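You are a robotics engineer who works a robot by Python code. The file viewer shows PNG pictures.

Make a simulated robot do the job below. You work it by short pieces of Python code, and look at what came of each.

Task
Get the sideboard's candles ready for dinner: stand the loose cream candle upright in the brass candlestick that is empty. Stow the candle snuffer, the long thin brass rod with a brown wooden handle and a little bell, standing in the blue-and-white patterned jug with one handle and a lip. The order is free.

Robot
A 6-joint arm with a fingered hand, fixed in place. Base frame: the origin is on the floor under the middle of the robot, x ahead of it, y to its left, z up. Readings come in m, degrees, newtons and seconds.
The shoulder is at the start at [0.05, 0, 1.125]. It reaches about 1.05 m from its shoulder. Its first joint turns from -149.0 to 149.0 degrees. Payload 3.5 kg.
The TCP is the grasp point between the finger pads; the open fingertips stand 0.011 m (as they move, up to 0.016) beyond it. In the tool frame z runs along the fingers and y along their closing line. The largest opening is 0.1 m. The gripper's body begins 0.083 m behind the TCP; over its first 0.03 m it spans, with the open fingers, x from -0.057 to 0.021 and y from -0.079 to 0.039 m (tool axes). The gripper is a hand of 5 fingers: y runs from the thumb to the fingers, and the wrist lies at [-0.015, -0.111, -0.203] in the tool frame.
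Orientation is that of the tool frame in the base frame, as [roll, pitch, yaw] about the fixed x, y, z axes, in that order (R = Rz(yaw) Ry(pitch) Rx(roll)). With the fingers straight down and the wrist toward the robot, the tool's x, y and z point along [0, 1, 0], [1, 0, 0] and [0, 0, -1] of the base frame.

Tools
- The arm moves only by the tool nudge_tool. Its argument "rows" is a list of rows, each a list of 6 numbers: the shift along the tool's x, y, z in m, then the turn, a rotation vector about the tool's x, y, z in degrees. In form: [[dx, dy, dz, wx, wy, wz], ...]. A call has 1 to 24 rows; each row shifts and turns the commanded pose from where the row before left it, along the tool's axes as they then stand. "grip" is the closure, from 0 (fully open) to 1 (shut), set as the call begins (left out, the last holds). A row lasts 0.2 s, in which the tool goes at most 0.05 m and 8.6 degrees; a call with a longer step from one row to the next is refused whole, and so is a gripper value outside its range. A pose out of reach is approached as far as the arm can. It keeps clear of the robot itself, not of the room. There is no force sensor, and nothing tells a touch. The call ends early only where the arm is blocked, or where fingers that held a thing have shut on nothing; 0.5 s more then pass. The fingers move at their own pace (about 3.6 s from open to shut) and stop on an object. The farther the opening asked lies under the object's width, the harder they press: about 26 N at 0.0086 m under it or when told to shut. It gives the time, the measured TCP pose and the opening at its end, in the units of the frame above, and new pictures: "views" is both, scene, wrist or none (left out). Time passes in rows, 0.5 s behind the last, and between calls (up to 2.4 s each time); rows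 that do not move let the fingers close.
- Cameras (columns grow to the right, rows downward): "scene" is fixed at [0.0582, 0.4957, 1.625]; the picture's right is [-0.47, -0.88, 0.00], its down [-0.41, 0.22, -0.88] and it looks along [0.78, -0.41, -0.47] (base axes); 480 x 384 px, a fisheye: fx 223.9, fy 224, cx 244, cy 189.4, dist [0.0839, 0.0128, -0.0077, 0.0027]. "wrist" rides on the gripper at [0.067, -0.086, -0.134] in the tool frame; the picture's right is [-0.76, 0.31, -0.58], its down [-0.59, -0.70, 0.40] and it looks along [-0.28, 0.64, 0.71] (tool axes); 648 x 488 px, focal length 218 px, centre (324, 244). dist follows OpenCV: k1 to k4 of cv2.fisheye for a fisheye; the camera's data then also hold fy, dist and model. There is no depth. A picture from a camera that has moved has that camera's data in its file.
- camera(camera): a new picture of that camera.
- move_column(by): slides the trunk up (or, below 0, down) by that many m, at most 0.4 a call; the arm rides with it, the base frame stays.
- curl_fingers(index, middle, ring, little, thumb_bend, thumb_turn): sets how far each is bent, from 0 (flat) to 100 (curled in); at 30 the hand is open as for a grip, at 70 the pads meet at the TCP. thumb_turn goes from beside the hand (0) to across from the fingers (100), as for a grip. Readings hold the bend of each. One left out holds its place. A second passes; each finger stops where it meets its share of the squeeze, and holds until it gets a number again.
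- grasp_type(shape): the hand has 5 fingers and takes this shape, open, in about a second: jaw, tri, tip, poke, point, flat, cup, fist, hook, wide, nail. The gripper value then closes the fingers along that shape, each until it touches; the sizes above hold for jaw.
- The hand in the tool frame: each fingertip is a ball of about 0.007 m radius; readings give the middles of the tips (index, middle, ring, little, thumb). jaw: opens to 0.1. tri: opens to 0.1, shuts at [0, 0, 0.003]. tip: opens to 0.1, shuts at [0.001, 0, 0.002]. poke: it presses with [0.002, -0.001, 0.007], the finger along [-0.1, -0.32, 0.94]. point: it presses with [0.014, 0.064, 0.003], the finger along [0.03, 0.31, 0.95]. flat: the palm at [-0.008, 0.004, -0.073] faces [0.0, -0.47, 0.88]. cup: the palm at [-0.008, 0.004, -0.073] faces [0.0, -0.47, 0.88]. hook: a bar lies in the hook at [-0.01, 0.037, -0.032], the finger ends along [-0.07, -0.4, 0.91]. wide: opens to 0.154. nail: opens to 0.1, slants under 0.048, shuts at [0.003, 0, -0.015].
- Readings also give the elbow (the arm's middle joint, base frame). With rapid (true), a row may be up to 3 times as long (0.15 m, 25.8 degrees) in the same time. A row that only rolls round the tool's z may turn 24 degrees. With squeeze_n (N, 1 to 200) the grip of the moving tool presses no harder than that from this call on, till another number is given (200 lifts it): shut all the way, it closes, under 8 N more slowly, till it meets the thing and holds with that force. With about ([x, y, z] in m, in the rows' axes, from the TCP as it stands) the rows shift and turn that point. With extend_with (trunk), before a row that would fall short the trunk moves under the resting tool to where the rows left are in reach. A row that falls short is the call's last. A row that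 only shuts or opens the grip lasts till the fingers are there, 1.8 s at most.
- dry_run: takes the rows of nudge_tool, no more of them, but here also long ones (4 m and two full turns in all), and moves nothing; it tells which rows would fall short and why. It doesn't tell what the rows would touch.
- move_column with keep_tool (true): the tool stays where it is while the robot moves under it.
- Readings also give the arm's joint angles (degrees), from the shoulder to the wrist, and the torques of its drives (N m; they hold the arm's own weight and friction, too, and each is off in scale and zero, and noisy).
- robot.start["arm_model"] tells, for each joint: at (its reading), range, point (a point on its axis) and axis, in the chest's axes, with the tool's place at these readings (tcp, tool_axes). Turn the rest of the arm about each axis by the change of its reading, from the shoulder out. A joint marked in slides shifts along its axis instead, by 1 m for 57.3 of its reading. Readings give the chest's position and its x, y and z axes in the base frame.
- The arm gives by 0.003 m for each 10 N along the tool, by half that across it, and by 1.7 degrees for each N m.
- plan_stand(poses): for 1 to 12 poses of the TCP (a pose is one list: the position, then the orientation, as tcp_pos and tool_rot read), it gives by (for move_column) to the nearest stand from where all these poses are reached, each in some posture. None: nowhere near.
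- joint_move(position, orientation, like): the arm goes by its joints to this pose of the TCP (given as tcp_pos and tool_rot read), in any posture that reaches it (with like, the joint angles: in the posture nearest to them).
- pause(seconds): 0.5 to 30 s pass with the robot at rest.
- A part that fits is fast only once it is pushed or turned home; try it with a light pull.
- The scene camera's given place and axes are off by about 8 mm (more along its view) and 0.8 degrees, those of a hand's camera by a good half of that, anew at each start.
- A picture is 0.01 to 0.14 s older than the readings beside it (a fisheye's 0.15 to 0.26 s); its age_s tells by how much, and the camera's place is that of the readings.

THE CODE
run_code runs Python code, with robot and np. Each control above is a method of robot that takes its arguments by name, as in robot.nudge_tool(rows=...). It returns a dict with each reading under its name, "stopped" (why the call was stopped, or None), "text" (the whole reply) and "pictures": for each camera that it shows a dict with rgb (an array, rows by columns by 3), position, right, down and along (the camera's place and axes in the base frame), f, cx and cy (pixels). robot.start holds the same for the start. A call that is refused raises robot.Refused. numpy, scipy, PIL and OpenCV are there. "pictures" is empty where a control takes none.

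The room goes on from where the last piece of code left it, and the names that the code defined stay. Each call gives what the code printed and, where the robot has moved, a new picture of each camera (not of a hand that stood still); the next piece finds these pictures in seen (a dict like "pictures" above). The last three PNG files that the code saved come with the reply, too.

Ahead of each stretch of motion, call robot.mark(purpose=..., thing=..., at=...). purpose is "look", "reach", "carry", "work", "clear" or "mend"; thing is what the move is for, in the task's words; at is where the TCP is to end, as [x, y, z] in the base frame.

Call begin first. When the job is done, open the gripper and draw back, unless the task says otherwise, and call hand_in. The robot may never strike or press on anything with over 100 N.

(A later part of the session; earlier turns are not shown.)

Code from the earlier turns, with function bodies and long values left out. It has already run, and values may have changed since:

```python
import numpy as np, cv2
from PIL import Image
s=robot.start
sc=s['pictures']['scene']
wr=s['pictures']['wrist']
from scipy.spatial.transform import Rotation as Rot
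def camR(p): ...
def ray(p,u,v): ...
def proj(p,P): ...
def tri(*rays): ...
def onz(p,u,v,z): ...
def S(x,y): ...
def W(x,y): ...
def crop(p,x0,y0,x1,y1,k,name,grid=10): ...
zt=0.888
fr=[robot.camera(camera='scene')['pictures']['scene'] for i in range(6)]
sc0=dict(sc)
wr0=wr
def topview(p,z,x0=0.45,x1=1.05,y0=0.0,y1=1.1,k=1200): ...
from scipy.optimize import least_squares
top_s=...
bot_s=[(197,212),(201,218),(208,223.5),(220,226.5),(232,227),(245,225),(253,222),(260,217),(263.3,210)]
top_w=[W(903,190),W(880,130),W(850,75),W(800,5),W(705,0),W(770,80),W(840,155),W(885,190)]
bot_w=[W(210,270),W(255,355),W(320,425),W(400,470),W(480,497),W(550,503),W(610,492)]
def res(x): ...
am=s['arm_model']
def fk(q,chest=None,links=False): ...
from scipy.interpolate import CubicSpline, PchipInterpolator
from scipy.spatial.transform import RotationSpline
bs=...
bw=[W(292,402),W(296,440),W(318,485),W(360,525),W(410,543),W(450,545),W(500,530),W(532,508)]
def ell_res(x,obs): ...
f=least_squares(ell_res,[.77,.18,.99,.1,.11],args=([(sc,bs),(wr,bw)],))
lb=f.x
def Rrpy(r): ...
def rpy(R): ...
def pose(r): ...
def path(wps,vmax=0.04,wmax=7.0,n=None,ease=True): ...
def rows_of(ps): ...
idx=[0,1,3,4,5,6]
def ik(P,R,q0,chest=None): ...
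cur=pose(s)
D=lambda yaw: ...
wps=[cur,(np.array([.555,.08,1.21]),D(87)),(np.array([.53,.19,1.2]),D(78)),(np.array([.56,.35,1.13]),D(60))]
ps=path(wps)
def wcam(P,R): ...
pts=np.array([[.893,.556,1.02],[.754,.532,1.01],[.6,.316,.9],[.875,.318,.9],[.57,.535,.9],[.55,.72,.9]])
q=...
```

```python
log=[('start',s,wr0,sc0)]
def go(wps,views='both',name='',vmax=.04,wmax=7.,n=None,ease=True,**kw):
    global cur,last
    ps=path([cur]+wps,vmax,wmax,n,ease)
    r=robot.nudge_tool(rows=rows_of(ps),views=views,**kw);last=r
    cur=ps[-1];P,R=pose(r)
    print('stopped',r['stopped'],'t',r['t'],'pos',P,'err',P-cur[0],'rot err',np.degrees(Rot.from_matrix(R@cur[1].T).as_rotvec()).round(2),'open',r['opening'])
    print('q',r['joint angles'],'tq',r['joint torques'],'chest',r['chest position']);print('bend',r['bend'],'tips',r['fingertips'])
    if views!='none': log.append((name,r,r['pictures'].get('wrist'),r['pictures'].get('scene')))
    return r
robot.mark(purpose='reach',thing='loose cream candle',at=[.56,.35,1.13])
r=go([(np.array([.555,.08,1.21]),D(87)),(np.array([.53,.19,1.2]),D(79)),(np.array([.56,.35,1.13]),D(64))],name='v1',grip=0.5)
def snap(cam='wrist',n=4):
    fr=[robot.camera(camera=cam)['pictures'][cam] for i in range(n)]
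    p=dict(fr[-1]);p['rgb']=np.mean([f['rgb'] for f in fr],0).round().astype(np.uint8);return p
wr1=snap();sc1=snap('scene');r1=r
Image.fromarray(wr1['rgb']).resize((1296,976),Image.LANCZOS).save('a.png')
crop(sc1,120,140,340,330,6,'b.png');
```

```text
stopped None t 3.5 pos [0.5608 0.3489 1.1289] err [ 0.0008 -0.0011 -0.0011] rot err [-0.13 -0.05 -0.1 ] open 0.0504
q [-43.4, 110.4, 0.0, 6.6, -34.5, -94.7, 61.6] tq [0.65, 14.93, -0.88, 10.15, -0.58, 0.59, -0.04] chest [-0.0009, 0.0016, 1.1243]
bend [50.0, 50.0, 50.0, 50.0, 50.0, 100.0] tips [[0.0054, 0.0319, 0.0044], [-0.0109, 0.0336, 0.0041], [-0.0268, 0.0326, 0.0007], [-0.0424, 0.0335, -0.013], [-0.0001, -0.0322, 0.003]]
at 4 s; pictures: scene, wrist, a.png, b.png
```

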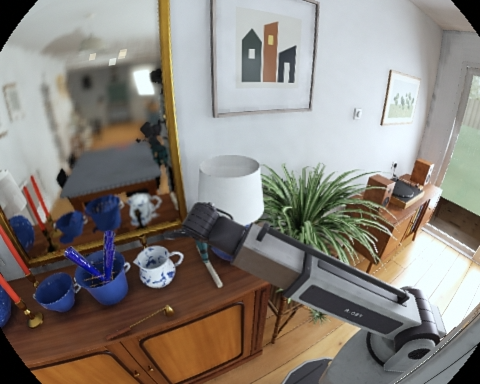

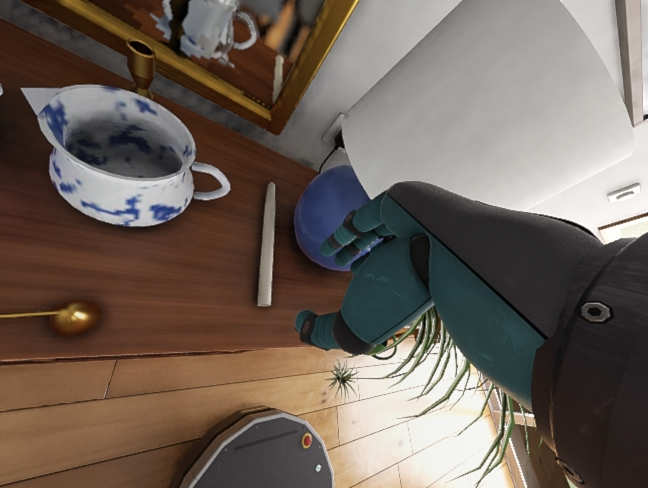

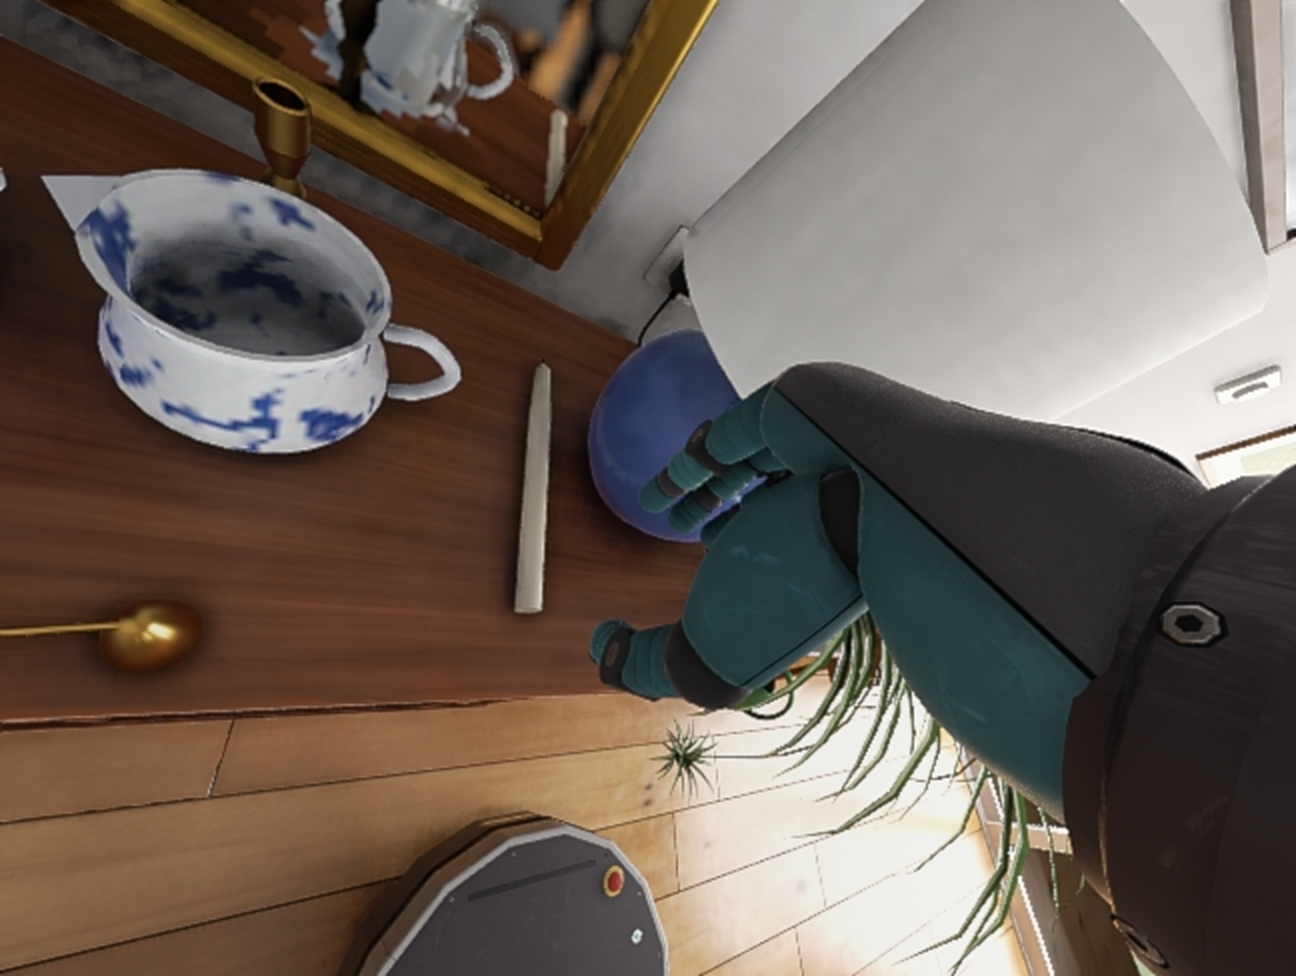

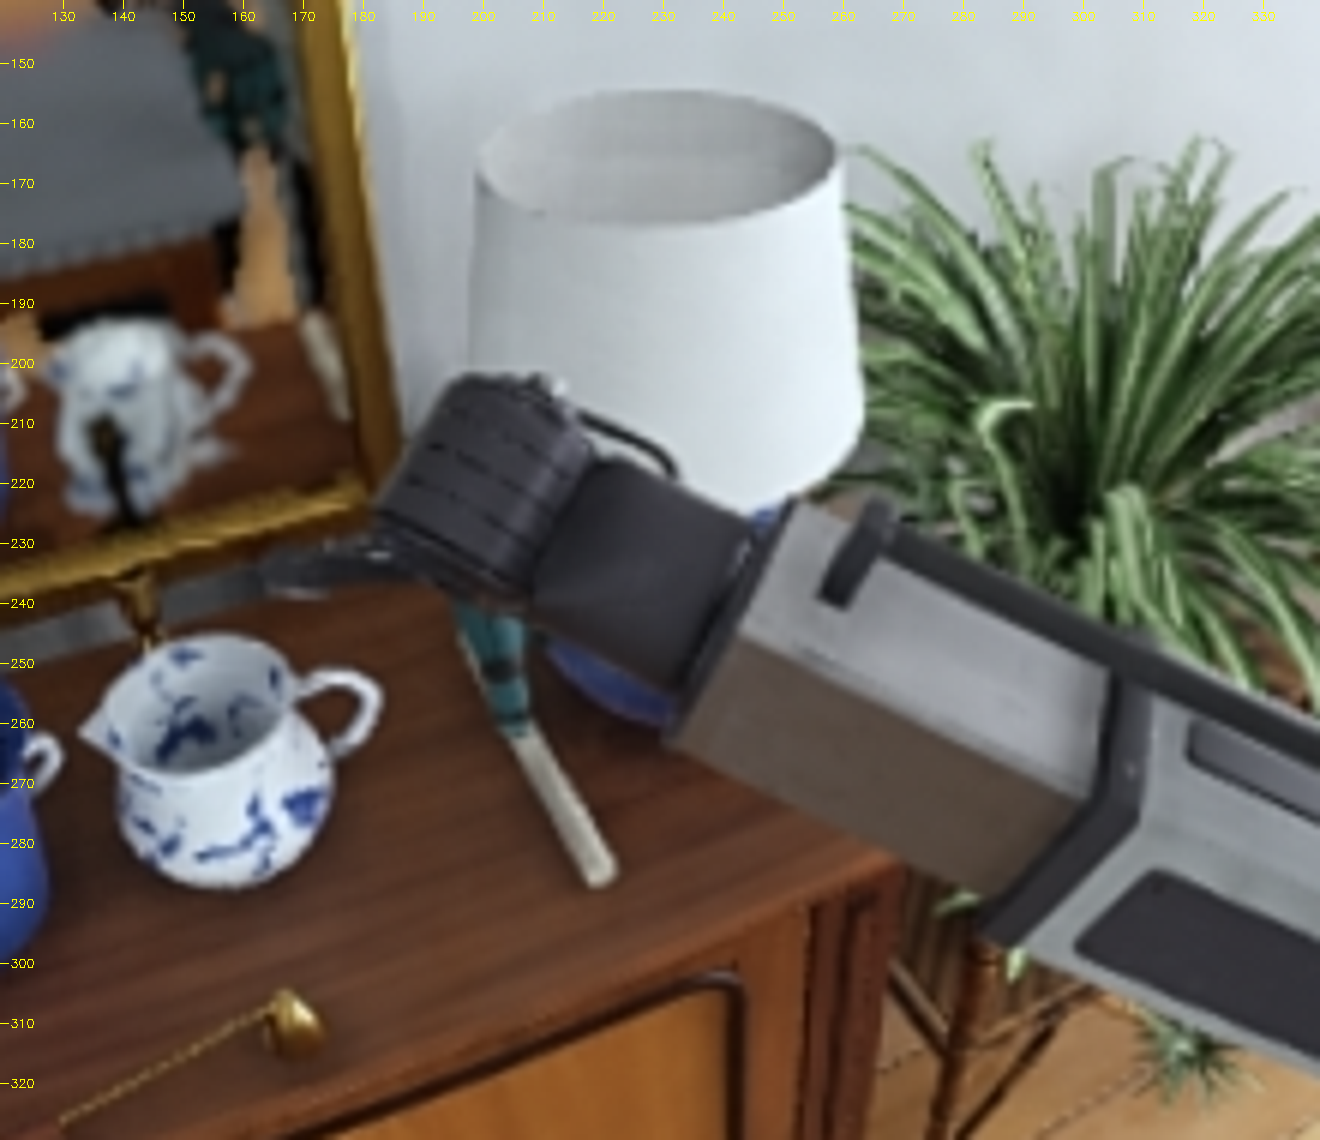

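```python
crop(wr1,110,25,175,110,14,'a.png',5);crop(wr1,240,165,350,320,8,'b.png');crop(wr1,0,70,245,240,6,'c.png');
```

```text
at 4 s; pictures: a.png, b.png, c.png
```

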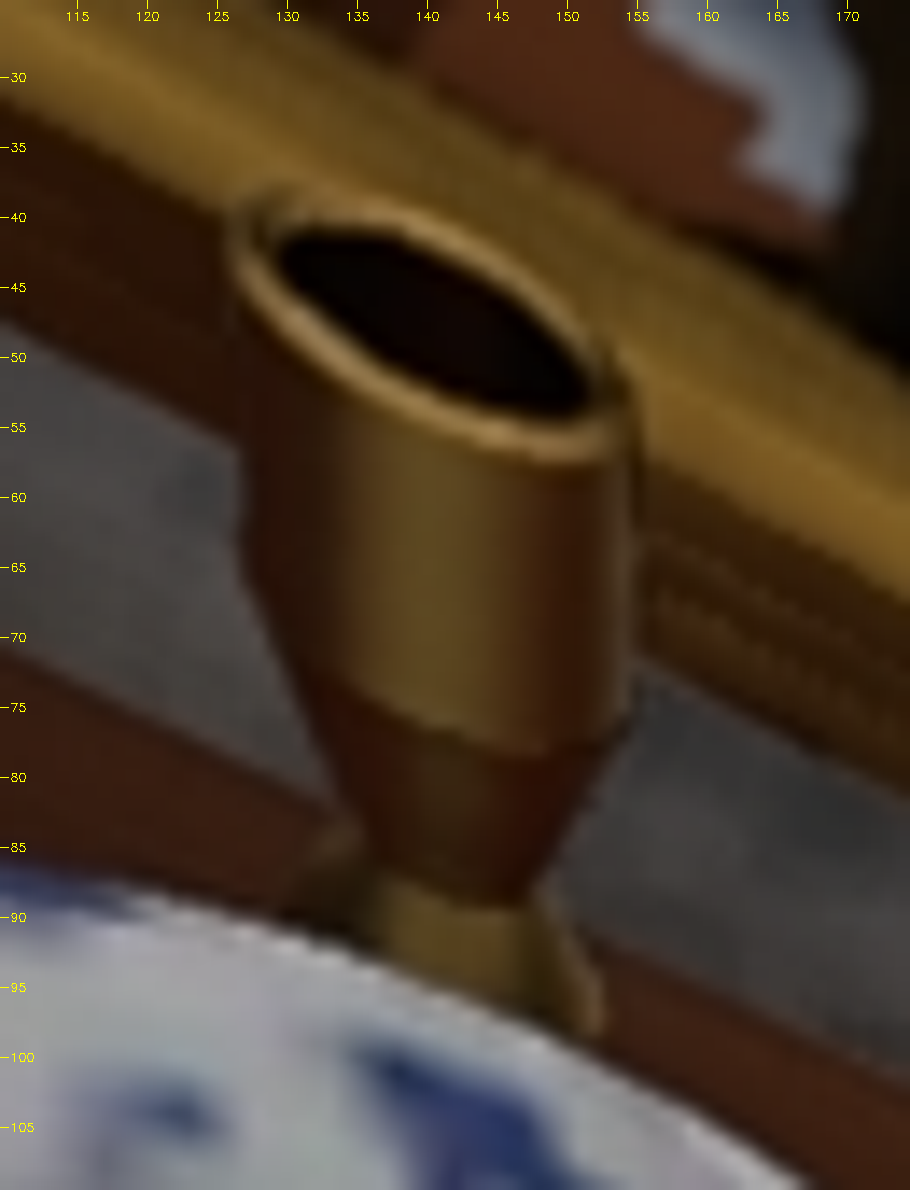

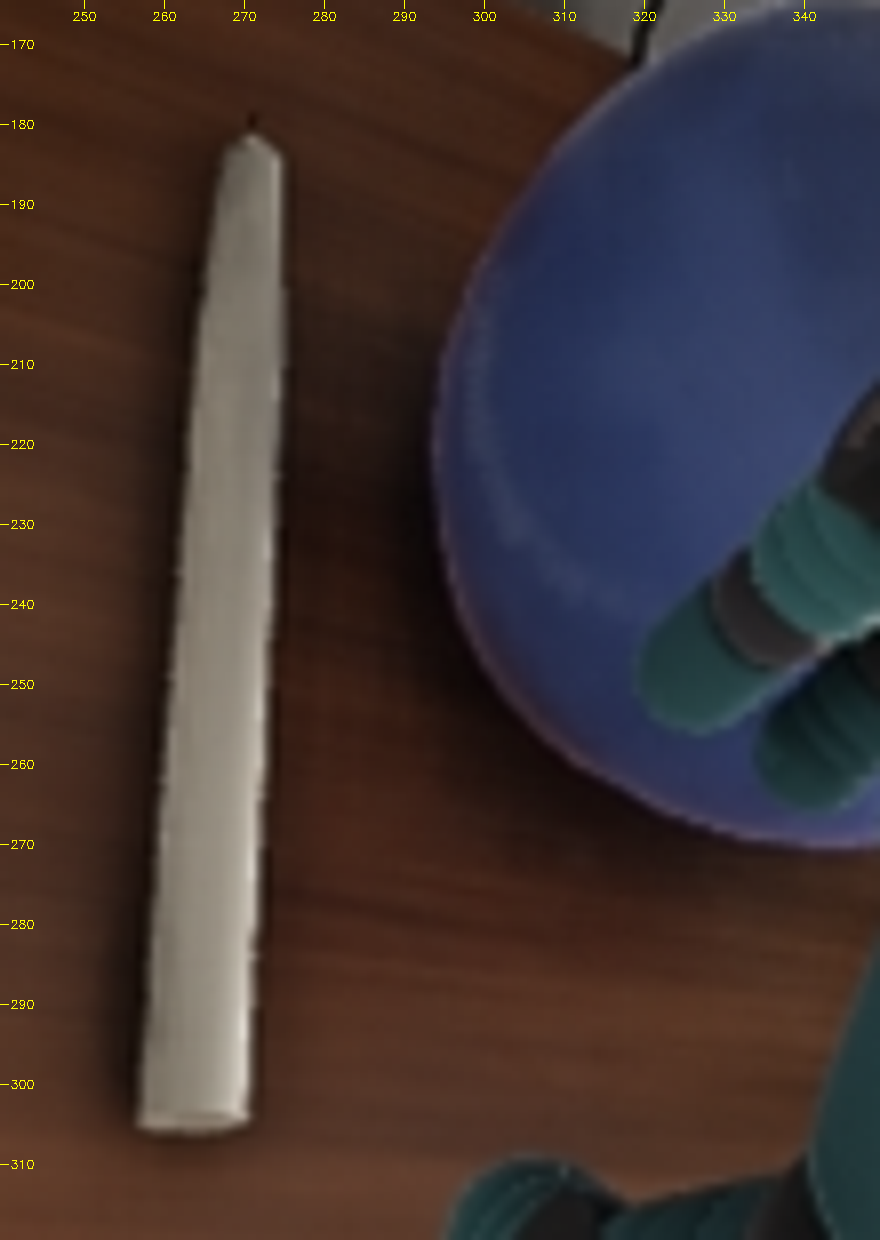

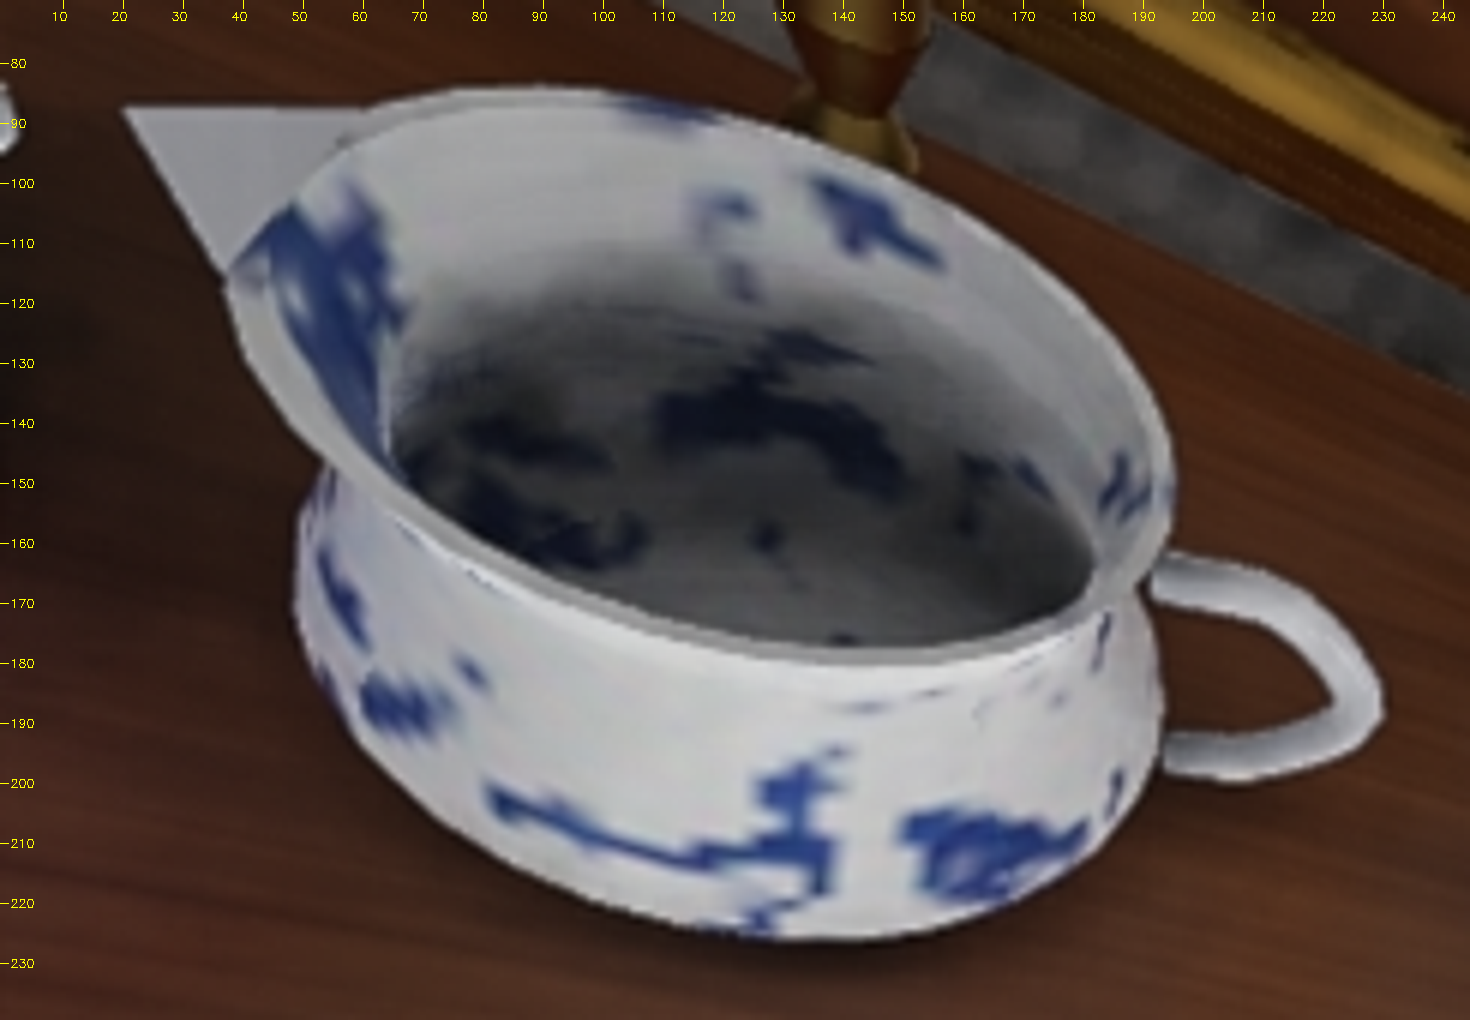

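```python
P0,R0=pose(s)
c_t=R0.T@(wr0['position']-P0); c_R=R0.T@camR(wr0)
P1,R1=pose(r1); print(c_t,R1.T@(wr1['position']-P1)); print(np.degrees(Rot.from_matrix(c_R.T@R1.T@camR(wr1)).as_rotvec()))
def adj(p,e):
    c=dict(p);R=camR(p);c['position']=np.array(p['position'])+R@e[:3];R=R@Rot.from_rotvec(e[3:6]).as_matrix()
    c['right'],c['down'],c['along']=R.T;return c
crop(wr1,285,215,385,350,9,'a.png');crop(wr0,270,200,390,390,7,'b.png');crop(wr1,0,285,130,375,10,'c.png')
print(proj(wr1,P1+np.array(r1['fingertips'])@R1.T));print(proj(wr0,P0+np.array(s['fingertips'])@R0.T))
print(proj(sc,P1+np.array(r1['fingertips'])@R1.T));print(proj(sc,P0+np.array(s['fingertips'])@R0.T))
print(proj(sc,wr1['position']))
```

```text
[ 0.0677 -0.0862 -0.1344] [ 0.0684 -0.0859 -0.1338]
[ 0.0655 -0.1396  0.0424]
[[328.6221 254.8133]
 [342.8991 263.6902]
 [357.7864 273.1247]
 [381.1003 277.3306]
 [308.6111 326.5289]]
[[336.1916 233.7449]
 [348.1684 244.1099]
 [363.1943 253.4581]
 [389.6564 257.647 ]
 [290.8951 365.956 ]]
[[210.0341 246.7734]
 [215.0219 246.3345]
 [219.7799 245.7379]
 [224.3542 242.3555]
 [209.8676 260.6565]]
[[270.7726 196.1732]
 [274.0656 195.5335]
 [277.8458 193.7513]
 [281.903  188.6906]
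 [290.2241 210.7484]]
[[176.3168 237.6878]]
at 4 s; pictures: a.png, b.png, c.png
```

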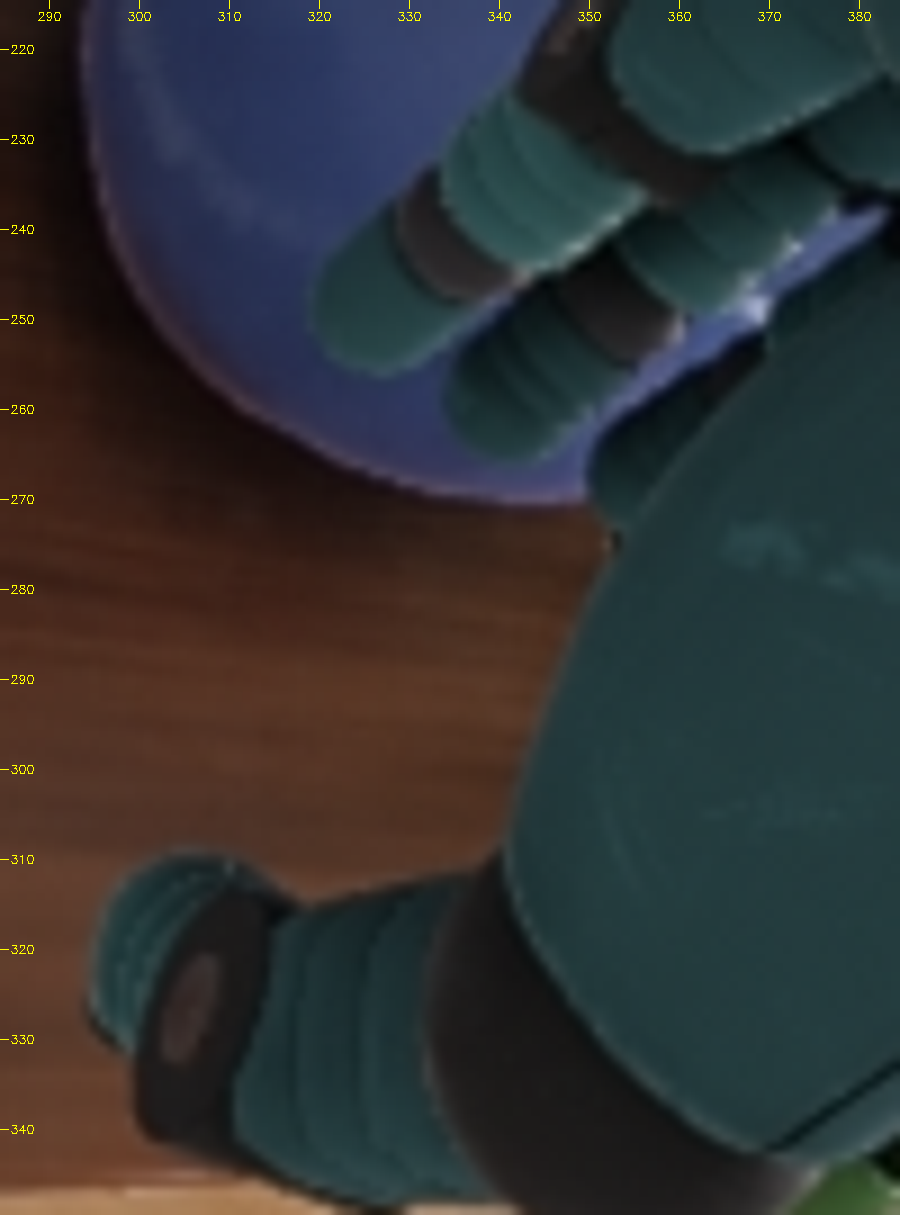

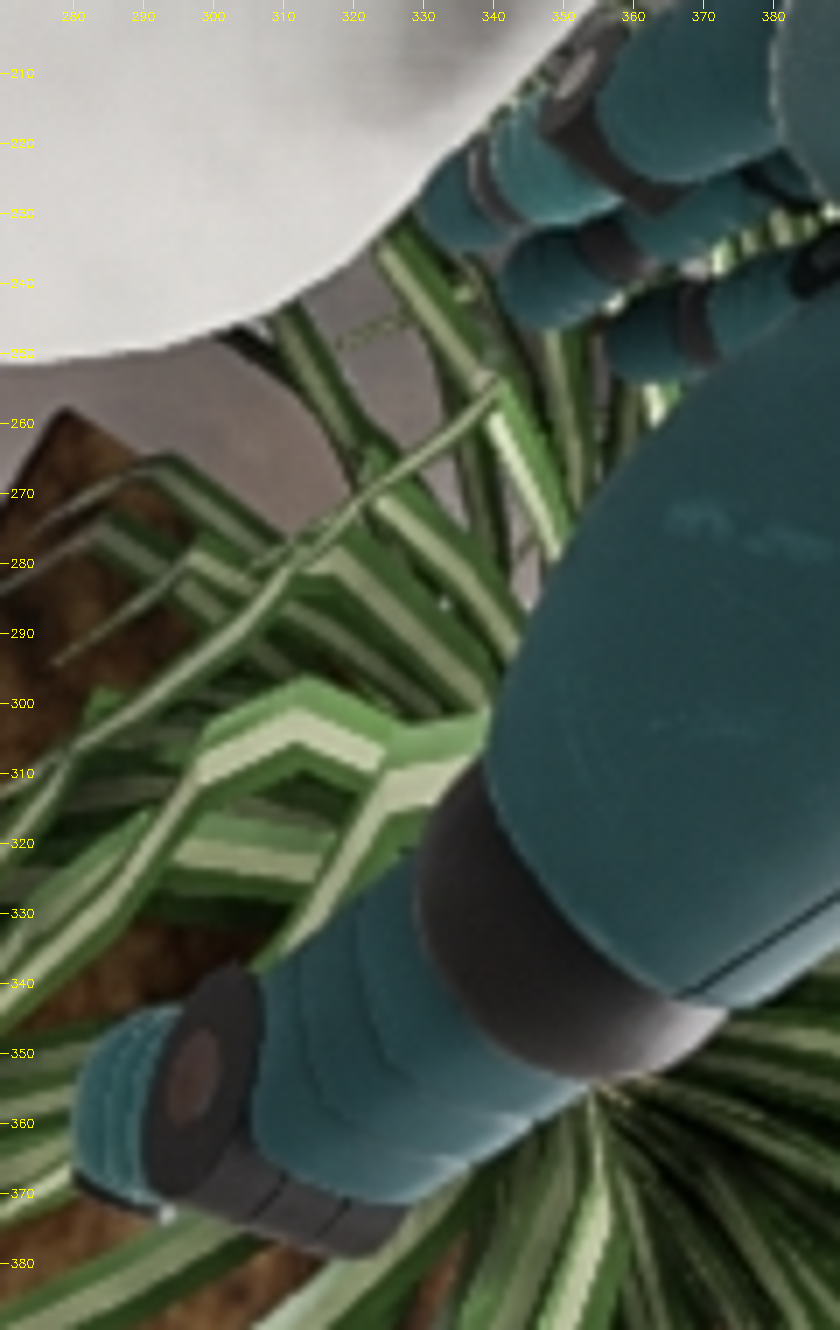

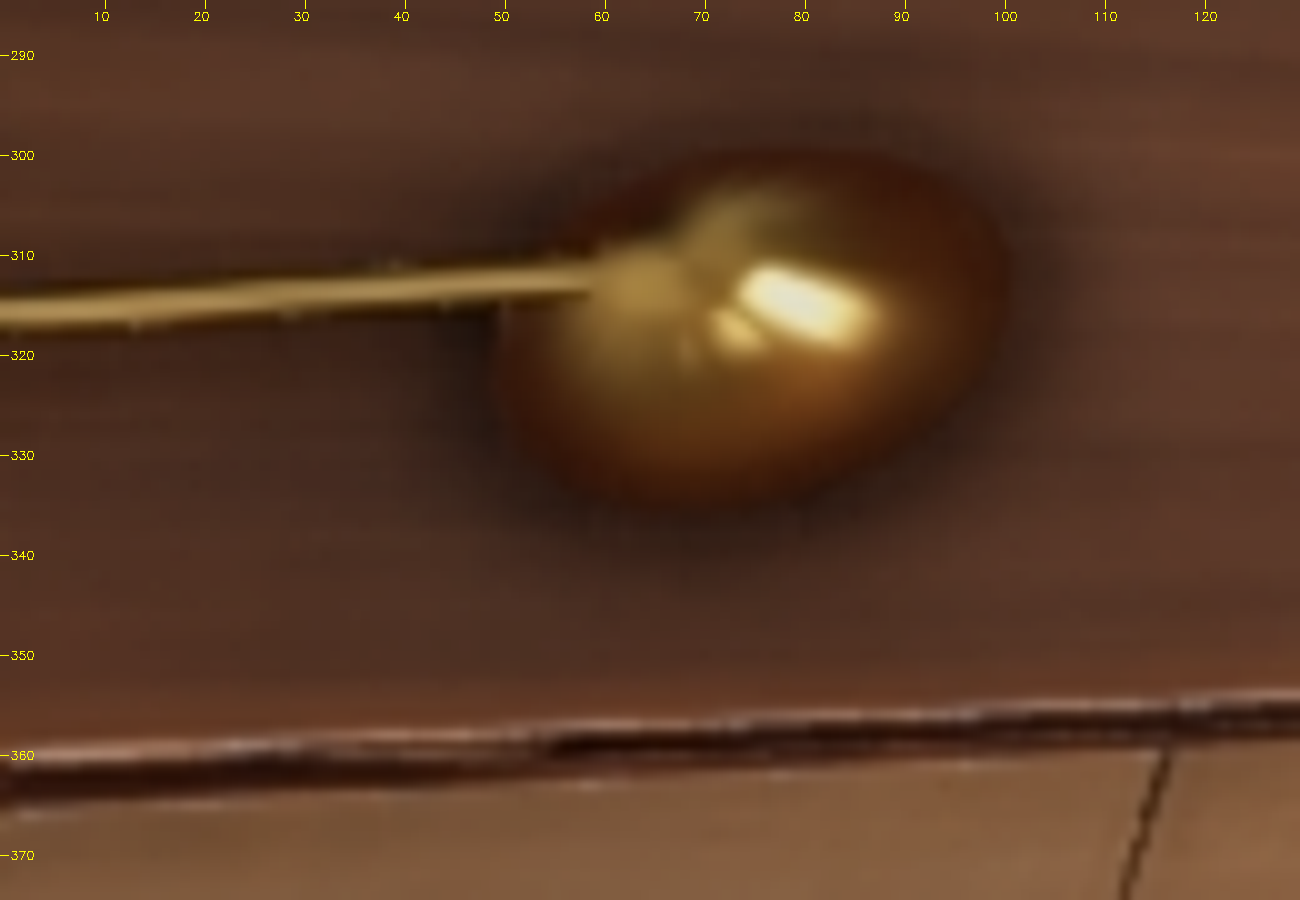

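```python
views={'w0':wr0,'w1':wr1,'s':sc0}; reads={'w0':s,'w1':r1}
obs={
'cbase':{'w0':(44.3,255.0),'w1':(263.7,304.8),'s':(220,285.3)},
'ctip':{'w1':(270.8,181.3),'s':(197,243.3)},
'lip':{'w1':(19.7,87.3),'s':(132.3,261.5)},
'sock':{'w1':(140.5,47.5),'s':(141.5,235.3)},
'knob':{'w0':(71.7,39.3),'s':(145.3,247),'w1':(141.3,93.5)},
'mirror':{'w1':(278,134.3),'s':(187.7,225.2)},
'corner':{'w0':W(343,754),'s':(277.3,277.3)},
'belltop':{'w1':(65,312),'s':(166.6,306.3)},
'jspot':{'w1':(143,105.5),'s':(150,248.7),'w0':(21,23)},
}
tipobs=[('w1',0,(326.8,248.7)),('w1',1,(341.2,258.6)),('w1',2,(356.5,267.3)),('w1',4,(305.5,320.5)),('w0',0,(335.5,228.8)),('w0',1,(347.3,239.6)),('w0',2,(362.5,247.7))]
stip=[(r1,4,(206.5,260)),(s,4,(285.5,210))]
def BA(verbose=True):
    names=list(obs);X0=[tri(*[ray(views[v],*uv) for v,uv in obs[n].items()])[0] for n in names]
    wv=[v for v in views if v!='s']
    def cams(x):
        c={'s':adj(views['s'],x[6:12])}
        for i,v in enumerate(wv): c[v]=adj(adj(views[v],x[12+6*i:18+6*i]),x[:6])
        return c
    o=12+6*len(wv)
    def res(x):
        c=cams(x);r=[x[:3]/.003,x[3:6]/.006,x[6:9]/np.array([.005,.005,.01]),x[9:12]/.01]
        for i in range(len(wv)): r+=[x[12+6*i:15+6*i]/.0005,x[15+6*i:18+6*i]/.0015]
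        for i,n in enumerate(names):
            for v,uv in obs[n].items(): r.append((proj(c[v],x[o+3*i:o+3*i+3])[0]-uv)/.6)
        for v,k,uv in tipobs:
            P,R=pose(reads[v]);r.append((proj(c[v],P+R@np.array(reads[v]['fingertips'][k]))[0]-uv)/1.2)
        for rd,k,uv in stip:
            P,R=pose(rd);r.append((proj(c['s'],P+R@np.array(rd['fingertips'][k]))[0]-uv)/1.0)
        return np.concatenate(r)
    f=least_squares(res,np.r_[np.zeros(o),np.ravel(X0)],x_scale=.003,loss='soft_l1',f_scale=2)
    sd=np.sqrt(np.diag(np.linalg.inv(f.jac.T@f.jac)));c=cams(f.x);X={n:f.x[o+3*i:o+3*i+3] for i,n in enumerate(names)}
    print('cost',f.cost,'wrist',f.x[:6],'sd',sd[:6],'\nscene',f.x[6:12])
    if verbose:
        for i,n in enumerate(names): print(n,X[n],sd[o+3*i:o+3*i+3],{v:tuple((proj(c[v],X[n])[0]-uv).round(1).tolist()) for v,uv in obs[n].items()})
    return f.x[:6],f.x[6:12],c,X
ew,es,C,X=BA()
bw1=[(318,173),(308,182),(300,195),(295,209),(293.3,222),(295,237),(301,251),(312,261.5),(326,268),(342,270.5),(335,166)]
f=least_squares(ell_res,lb,args=([(C['s'],bs),(C['w0'],bw),(C['w1'],bw1)],));print('lamp base',f.x,np.abs(f.fun).max());lb=f.x
rim1=[(37,118),(42,132),(54,146),(75,160.5),(100,172.5),(125,179),(150,180),(172,176),(187,167),(194.5,152),(192,138),(181,120),(163,104.5),(140,93),(115,86),(92,84),(72,85)]
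rims=[(137,257),(141,251.5),(148,246.5),(156,245),(163,246.5),(167.5,251),(168,256),(164,262.5),(157,267.3),(149,269),(142,267)]
def circ_res(x,ob): return [np.hypot(*(onz(p,u,v,x[2])[:2]-x[:2]))-x[3] for p,pts in ob for u,v in pts]
f=least_squares(circ_res,[.75,.53,1.01,.06],args=([(C['w1'],rim1),(C['s'],rims),(C['w0'],[(10,4),(25,14),(40,28),(48,42),(47,54),(38,61),(20,64.5),(2,65)])],));print('jug rim',f.x,np.abs(f.fun).max());jug=f.x
print('handle outer',tri(ray(C['w1'],230,187),ray(C['s'],183.3,256)),'top',tri(ray(C['w1'],210,164),ray(C['s'],176,250.8)))
bot_w1=[W(686,240),W(688,290),W(705,340),W(740,398)]
f=least_squares(circ_res,[.77,.18,1.13,.14],args=([(C['w1'],bot_w1),(C['s'],bot_s),(C['w0'],bot_w)],));print('shade bottom',f.x,np.abs(f.fun).max());shb=f.x
f=least_squares(circ_res,[.77,.18,1.31,.11],args=([(C['s'],top_s),(C['w0'],top_w[:1]+top_w[4:])],));print('shade top',f.x,np.abs(f.fun).max());sht=f.x
```

```text
cost 5.717444600882555 wrist [ 0.0011  0.0044  0.0011 -0.0018  0.0015 -0.0001] sd [0.001  0.0011 0.0018 0.0048 0.0045 0.0039] 
scene [ 0.0029 -0.0012 -0.0015 -0.0069  0.0119 -0.0022]
cbase [0.5911 0.306  0.8967] [0.0015 0.0019 0.0024] {'w0': (0.0, -0.1), 'w1': (-0.0, 0.1), 's': (-0.0, -0.1)}
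ctip [0.8673 0.3076 0.8958] [0.0216 0.0079 0.0216] {'w1': (0.2, -0.1), 's': (-0.1, 0.5)}
lip [0.753  0.6015 1.0048] [0.0061 0.004  0.0066] {'w1': (0.0, -0.0), 's': (0.1, 0.1)}
sock [0.8869 0.5447 1.0173] [0.0146 0.004  0.0098] {'w1': (-0.0, 0.0), 's': (0.0, -0.0)}
knob [0.8859 0.5442 0.9502] [0.0027 0.0019 0.0036] {'w0': (-0.2, 0.4), 's': (-0.1, -0.1), 'w1': (0.1, -0.3)}
mirror [0.9563 0.3195 0.9509] [0.0356 0.0097 0.0253] {'w1': (0.0, -0.1), 's': (0.1, 0.1)}
corner [0.5276 0.0751 0.8808] [0.002  0.0021 0.0058] {'w0': (0.0, 0.0), 's': (-0.1, -0.0)}
belltop [0.5636 0.5241 0.9245] [0.0016 0.0021 0.0055] {'w1': (0.0, 0.0), 's': (-0.1, -0.0)}
jspot [0.808  0.5225 0.9973] [0.0021 0.0016 0.003 ] {'w1': (-0.1, 0.2), 's': (0.1, 0.0), 'w0': (0.1, -0.2)}
lamp base [0.7613 0.1728 0.9832 0.1062 0.1247] 0.0033203768693721297
jug rim [0.7502 0.5204 1.006  0.0654] 0.004275212916009928
handle outer (array([0.7991, 0.3925, 0.9111]), [0.0008, 0.0008]) top (array([0.7362, 0.431 , 1.0139]), [0.0055, 0.0055])
shade bottom [0.7607 0.1715 1.1298 0.1364] 0.0030384271872031243
shade top [0.7652 0.1719 1.3149 0.1131] 0.005044819095913297
at 4 s; pictures: none, as the robot has not moved
```

```python
def toolcam(e):
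    c=dict(wr0);c['position']=(c_t+R1.T@(wr1['position']-P1)+np.array([.067,-.086,-.134]))/3
    R=Rot.from_matrix([c_R,R1.T@camR(wr1)]).mean().as_matrix();c['right'],c['down'],c['along']=R.T
    return adj(c,e)
tc=toolcam(ew)
def onplane(p,u,v,ax,val):
    o,d=ray(p,u,v);return o+d*(val-o[ax])/d[ax]
for uv,x in(((326.8,248.7),.0055),((337,239),.007),((355,223),.008),((403,207),.011)): print(onplane(tc,*uv,0,x))
hd=np.array([onplane(C['w1'],u,v,0,.749) for u,v in[(195,165),(208,167),(218,174),(226,186),(218,192),(205,196)]]);print(hd)
print('dia',np.linalg.norm(onz(C['w1'],256.8,300,.897)-onz(C['w1'],270.7,300,.897)),np.linalg.norm(onz(C['w1'],260.8,250,.897)-onz(C['w1'],273.3,252,.897)),np.linalg.norm(onz(C['w1'],264,210,.897)-onz(C['w1'],275,213,.897)))
hand=[((.006,.029,.004),.008),((.007,.037,-.018),.009),((.008,.042,-.045),.01),((.011,.029,-.085),.013),((-.011,.043,-.045),.01),((-.01,.03,-.085),.013),((.067,-.086,-.14),.028),((-.015,-.111,-.203),.055),((-.015,-.06,-.135),.04)]
def clear(P,R):
    o={'lampbase':9,'handle':9,'shade':9,'jug':9}
    for c,rr in hand:
        X_=P+R@np.array(c);d=X_-lb[:3];k=np.linalg.norm(d/np.array([lb[3],lb[3],lb[4]]))
        o['lampbase']=min(o['lampbase'],np.linalg.norm(d)*(1-1/k)-rr)
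        o['handle']=min(o['handle'],np.linalg.norm(hd-X_,axis=1).min()-rr-.006)
        o['shade']=min(o['shade'],np.hypot(max(0,np.hypot(*(X_[:2]-shb[:2]))-shb[3]),max(0,shb[2]-X_[2]))-rr)
        o['jug']=min(o['jug'],np.hypot(max(0,np.hypot(*(X_[:2]-jug[:2]))-jug[3]),max(0,X_[2]-jug[2]))-rr)
    return {k:round(float(v),3) for k,v in o.items()}
for lean in(0,4):
  for xT in(.675,.682,.69):
    Rg=Rot.from_euler('x',-lean,degrees=True).as_matrix()@D(0.3)
    print(lean,xT,Rg[:,2],clear(np.array([xT,.307,.899]),Rg),ik(np.array([xT,.307,.899]),Rg,q).round(0))
```

```text
[0.0055 0.0313 0.003 ]
[ 0.007   0.0331 -0.0123]
[ 0.008   0.037  -0.0338]
[ 0.011   0.0123 -0.082 ]
[[0.749  0.4517 0.9916]
 [0.749  0.4367 0.9969]
 [0.749  0.4224 0.9905]
 [0.749  0.4068 0.971 ]
 [0.749  0.4137 0.9505]
 [0.749  0.4287 0.9299]]
dia 0.02471251273255687 0.02493567800425775 0.024267931259394113
0 0.675 [ 0. -0. -1.] {'lampbase': 0.009, 'handle': 0.023, 'shade': 0.078, 'jug': 0.042} [ -35.   88.    0.   15.  -32. -108.  119.]
0 0.682 [ 0. -0. -1.] {'lampbase': 0.005, 'handle': 0.023, 'shade': 0.075, 'jug': 0.042} [ -34.   88.    0.   15.  -32. -108.  119.]
0 0.69 [ 0. -0. -1.] {'lampbase': 0.001, 'handle': 0.023, 'shade': 0.073, 'jug': 0.042} [ -34.   88.    0.   16.  -32. -108.  119.]
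4 0.675 [ 0.     -0.0698 -0.9976] {'lampbase': 0.011, 'handle': 0.013, 'shade': 0.092, 'jug': 0.031} [ -35.   88.    0.   15.  -35. -110.  119.]
4 0.682 [ 0.     -0.0698 -0.9976] {'lampbase': 0.007, 'handle': 0.012, 'shade': 0.09, 'jug': 0.03} [ -35.   88.    0.   16.  -35. -110.  119.]
4 0.69 [ 0.     -0.0698 -0.9976] {'lampbase': 0.002, 'handle': 0.013, 'shade': 0.088, 'jug': 0.031} [ -35.   88.    0.   16.  -35. -110.  119.]
at 4 s; pictures: none, as the robot has not moved
```

```python
Rg=Rot.from_euler('x',-2,degrees=True).as_matrix()@D(0.3)
wps=[(np.array([.61,.338,1.05]),D(22)),(np.array([.668,.311,.965]),Rg)]
ps=path([cur]+wps,.03,6.5)
print([min(clear(*p).values()) for p in ps]);print(robot.dry_run(rows=rows_of(ps))['text'])
robot.mark(purpose='reach',thing='loose cream candle',at=[.682,.307,.899])
r2=go(wps,name='v2',vmax=.03,wmax=6.5,grip=0.55)
wr2=snap();sc2=snap('scene')
Image.fromarray(wr2['rgb']).resize((1296,976),Image.LANCZOS).save('a.png')
crop(sc2,120,170,290,330,7,'b.png');
```

```text
[0.078, 0.077, 0.075, 0.072, 0.067, 0.061, 0.053, 0.048, 0.045, 0.037, 0.033, 0.038, 0.023, 0.016]
every row is in reach
fingertips at the last pose, as now bent (base frame): [[0.675, 0.278, 0.962], [0.658, 0.277, 0.962], [0.642, 0.277, 0.965], [0.626, 0.276, 0.979], [0.668, 0.343, 0.96]]
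stopped None t 6.6 pos [0.6697 0.3098 0.964 ] err [ 0.0017 -0.0012 -0.001 ] rot err [-0.    0.09  0.1 ] open 0.0442
q [-35.2, 93.0, 0.0, 14.9, -34.2, -113.7, 116.6] tq [0.16, 19.12, -0.88, 1.73, -0.65, -0.09, -0.03] chest [-0.0005, 0.0016, 1.1243]
bend [52.0, 52.0, 52.0, 53.0, 53.0, 100.0] tips [[0.0061, 0.0292, 0.0039], [-0.0107, 0.0299, 0.0038], [-0.0271, 0.0299, 0.0014], [-0.0435, 0.0316, -0.0115], [0.0001, -0.0301, 0.0029]]
at 7 s; pictures: scene, wrist, a.png, b.png
```

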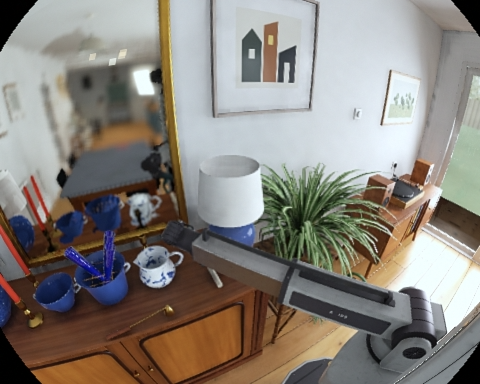

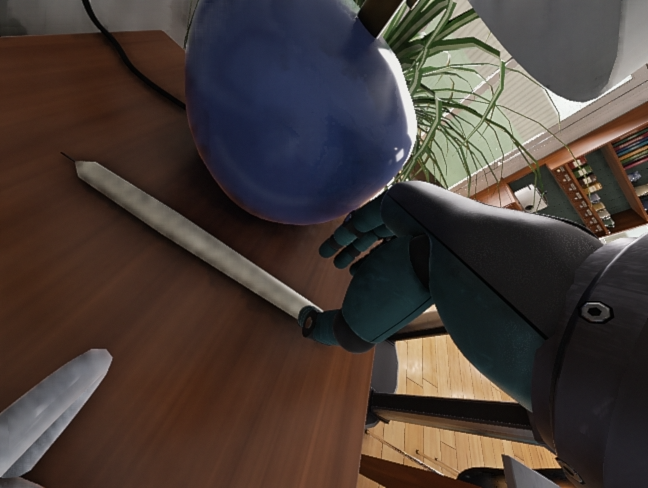

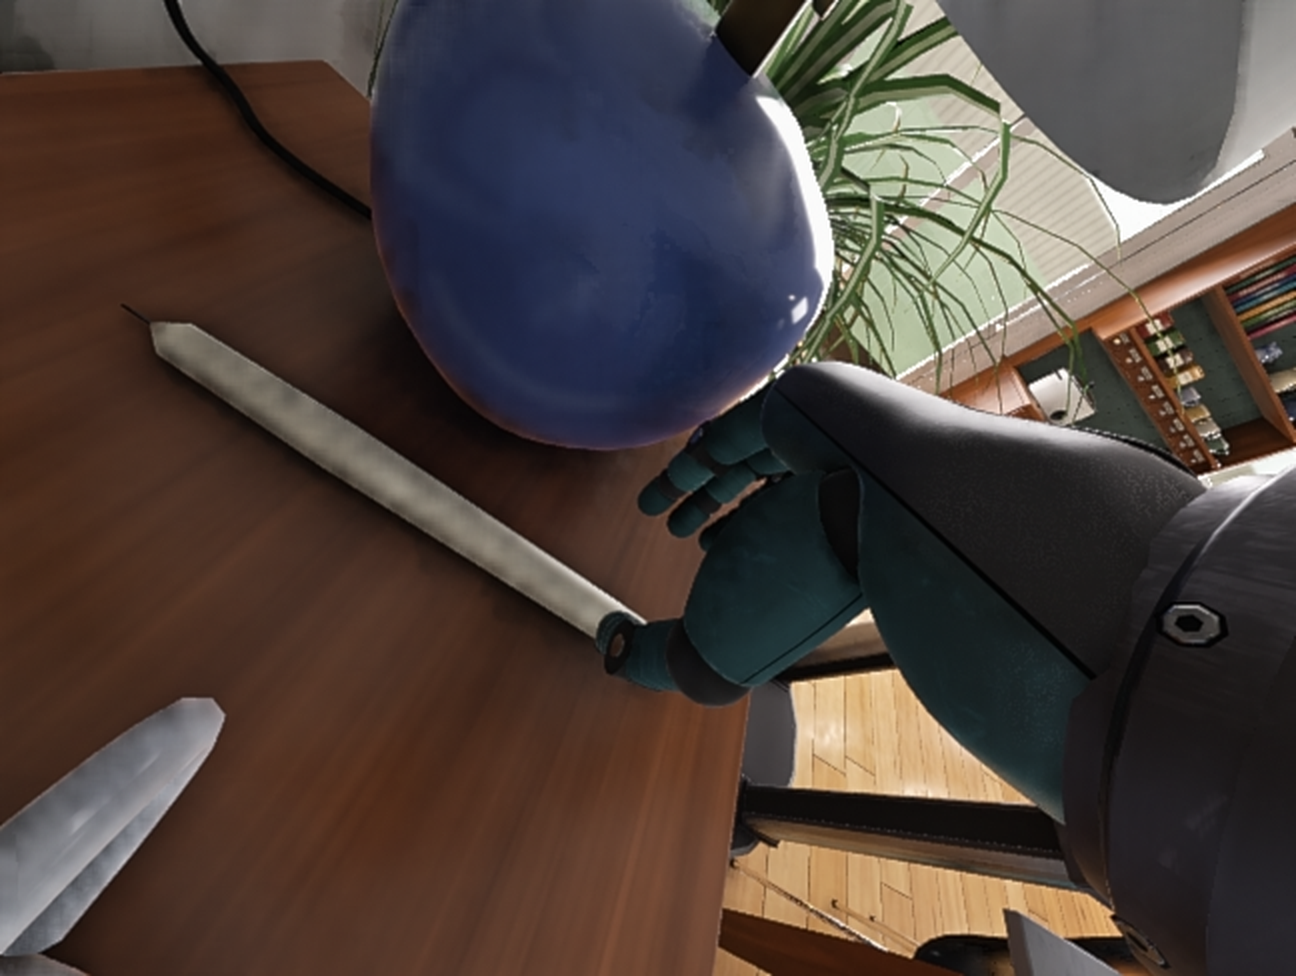

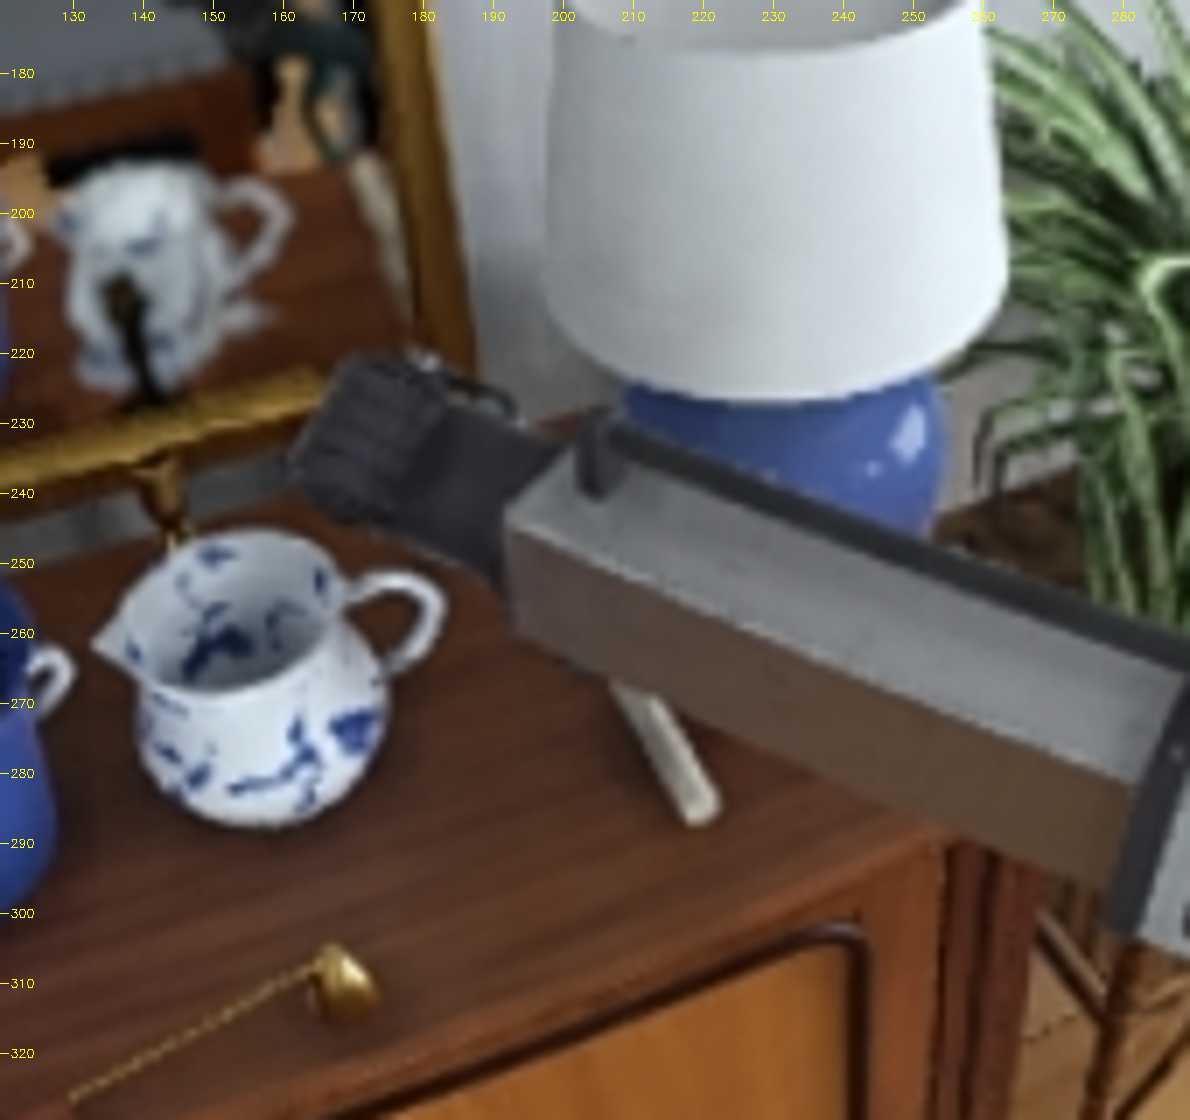

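```python
from scipy.ndimage import map_coordinates, gaussian_filter
def edge(p,a,b,n=12,w=3,ch=None):
    g=p['rgb'].astype(float); g=g.mean(2) if ch is None else g@np.array(ch,float)
    g=gaussian_filter(g,.6);a=np.array(a,float);b=np.array(b,float);t=(b-a)/np.linalg.norm(b-a);nn=np.array([-t[1],t[0]]);out=[]
    ss=np.arange(-w,w+.01,.1)
    for u in np.linspace(0,1,n):
        c=a+(b-a)*u
        pr=np.mean([map_coordinates(g,[(c[1]+t[1]*k+nn[1]*ss),(c[0]+t[0]*k+nn[0]*ss)],order=3,mode='nearest') for k in(-1.5,0,1.5)],0)
        out.append(c+nn*ss[np.argmax(np.abs(np.gradient(pr)))])
    out=np.array(out);d=(out-a)@nn;l=(out-a)@t
    f=least_squares(lambda x:x[0]+x[1]*l-d,[np.median(d),0],loss='soft_l1',f_scale=.2)
    L=np.linalg.norm(b-a)
    print('edge rms',np.sqrt(np.mean(f.fun**2)).round(2),end='; ')
    return [a+nn*f.x[0],b+nn*(f.x[0]+f.x[1]*L)]
views['w2']=wr2;reads['w2']=r2
cyl={'w0':edge(wr0,(42,245.5),(128,191))+edge(wr0,(60,256),(138,202)),
'w1':edge(wr1,(257,298),(262.5,225))+edge(wr1,(270.8,298),(274.5,225)),
'w2':edge(wr2,W(350,487),W(580,628))+edge(wr2,W(370,432),W(610,598))}
front={'w0':edge(wr0,W(20,619),W(320,745),ch=[0,1,0]),'w2':edge(wr2,W(748,715),W(724,900),ch=[1,0,0])}
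side={'w0':edge(wr0,W(350,742),W(410,660),ch=[0,1,0]),'w2':edge(wr2,W(330,64),W(365,93),ch=[0,1,0])}
back={'w1':edge(wr1,W(400,225),W(620,335),ch=[-1,0,1]),'w2':edge(wr2,W(20,72),W(310,60),ch=[0,0,1])}
print(cyl,front,side,back)
crop(wr2,50,140,110,190,16,'a.png',5);crop(wr2,120,10,200,70,12,'b.png',5);crop(wr2,340,330,410,488,7,'c.png');
```

```text
edge rms 0.06; edge rms 0.06; edge rms 0.1; edge rms 0.1; edge rms 0.04; edge rms 0.04; edge rms 0.13; edge rms 0.88; edge rms 1.03; edge rms 0.05; edge rms 0.12; edge rms 0.76; {'w0': [array([ 41.8577, 245.2754]), array([128.0189, 191.0298]), array([ 60.1436, 256.2074]), array([138.169 , 202.2441])], 'w1': [array([257.2554, 298.0192]), array([262.82  , 225.0241]), array([270.5226, 297.9859]), array([274.104 , 224.9799])], 'w2': [array([174.9806, 242.2161]), array([289.1932, 314.0005]), array([183.8566, 216.4302]), array([305.001 , 297.7757])]} {'w0': [array([  8.9927, 310.2079]), array([158.613, 374.112])], 'w2': [array([373.8608, 357.0468]), array([361.2193, 449.4636])]} {'w0': [array([174.6448, 370.606 ]), array([203.2063, 328.5534])], 'w2': [array([164.195 ,  31.8681]), array([180.9468,  47.2711])]} {'w1': [array([198.734 , 113.5321]), array([309.3812, 167.2376])], 'w2': [array([ 9.542 , 36.5147]), array([154.5008,  29.519 ])]}
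at 7 s; pictures: a.png, b.png, c.png
```

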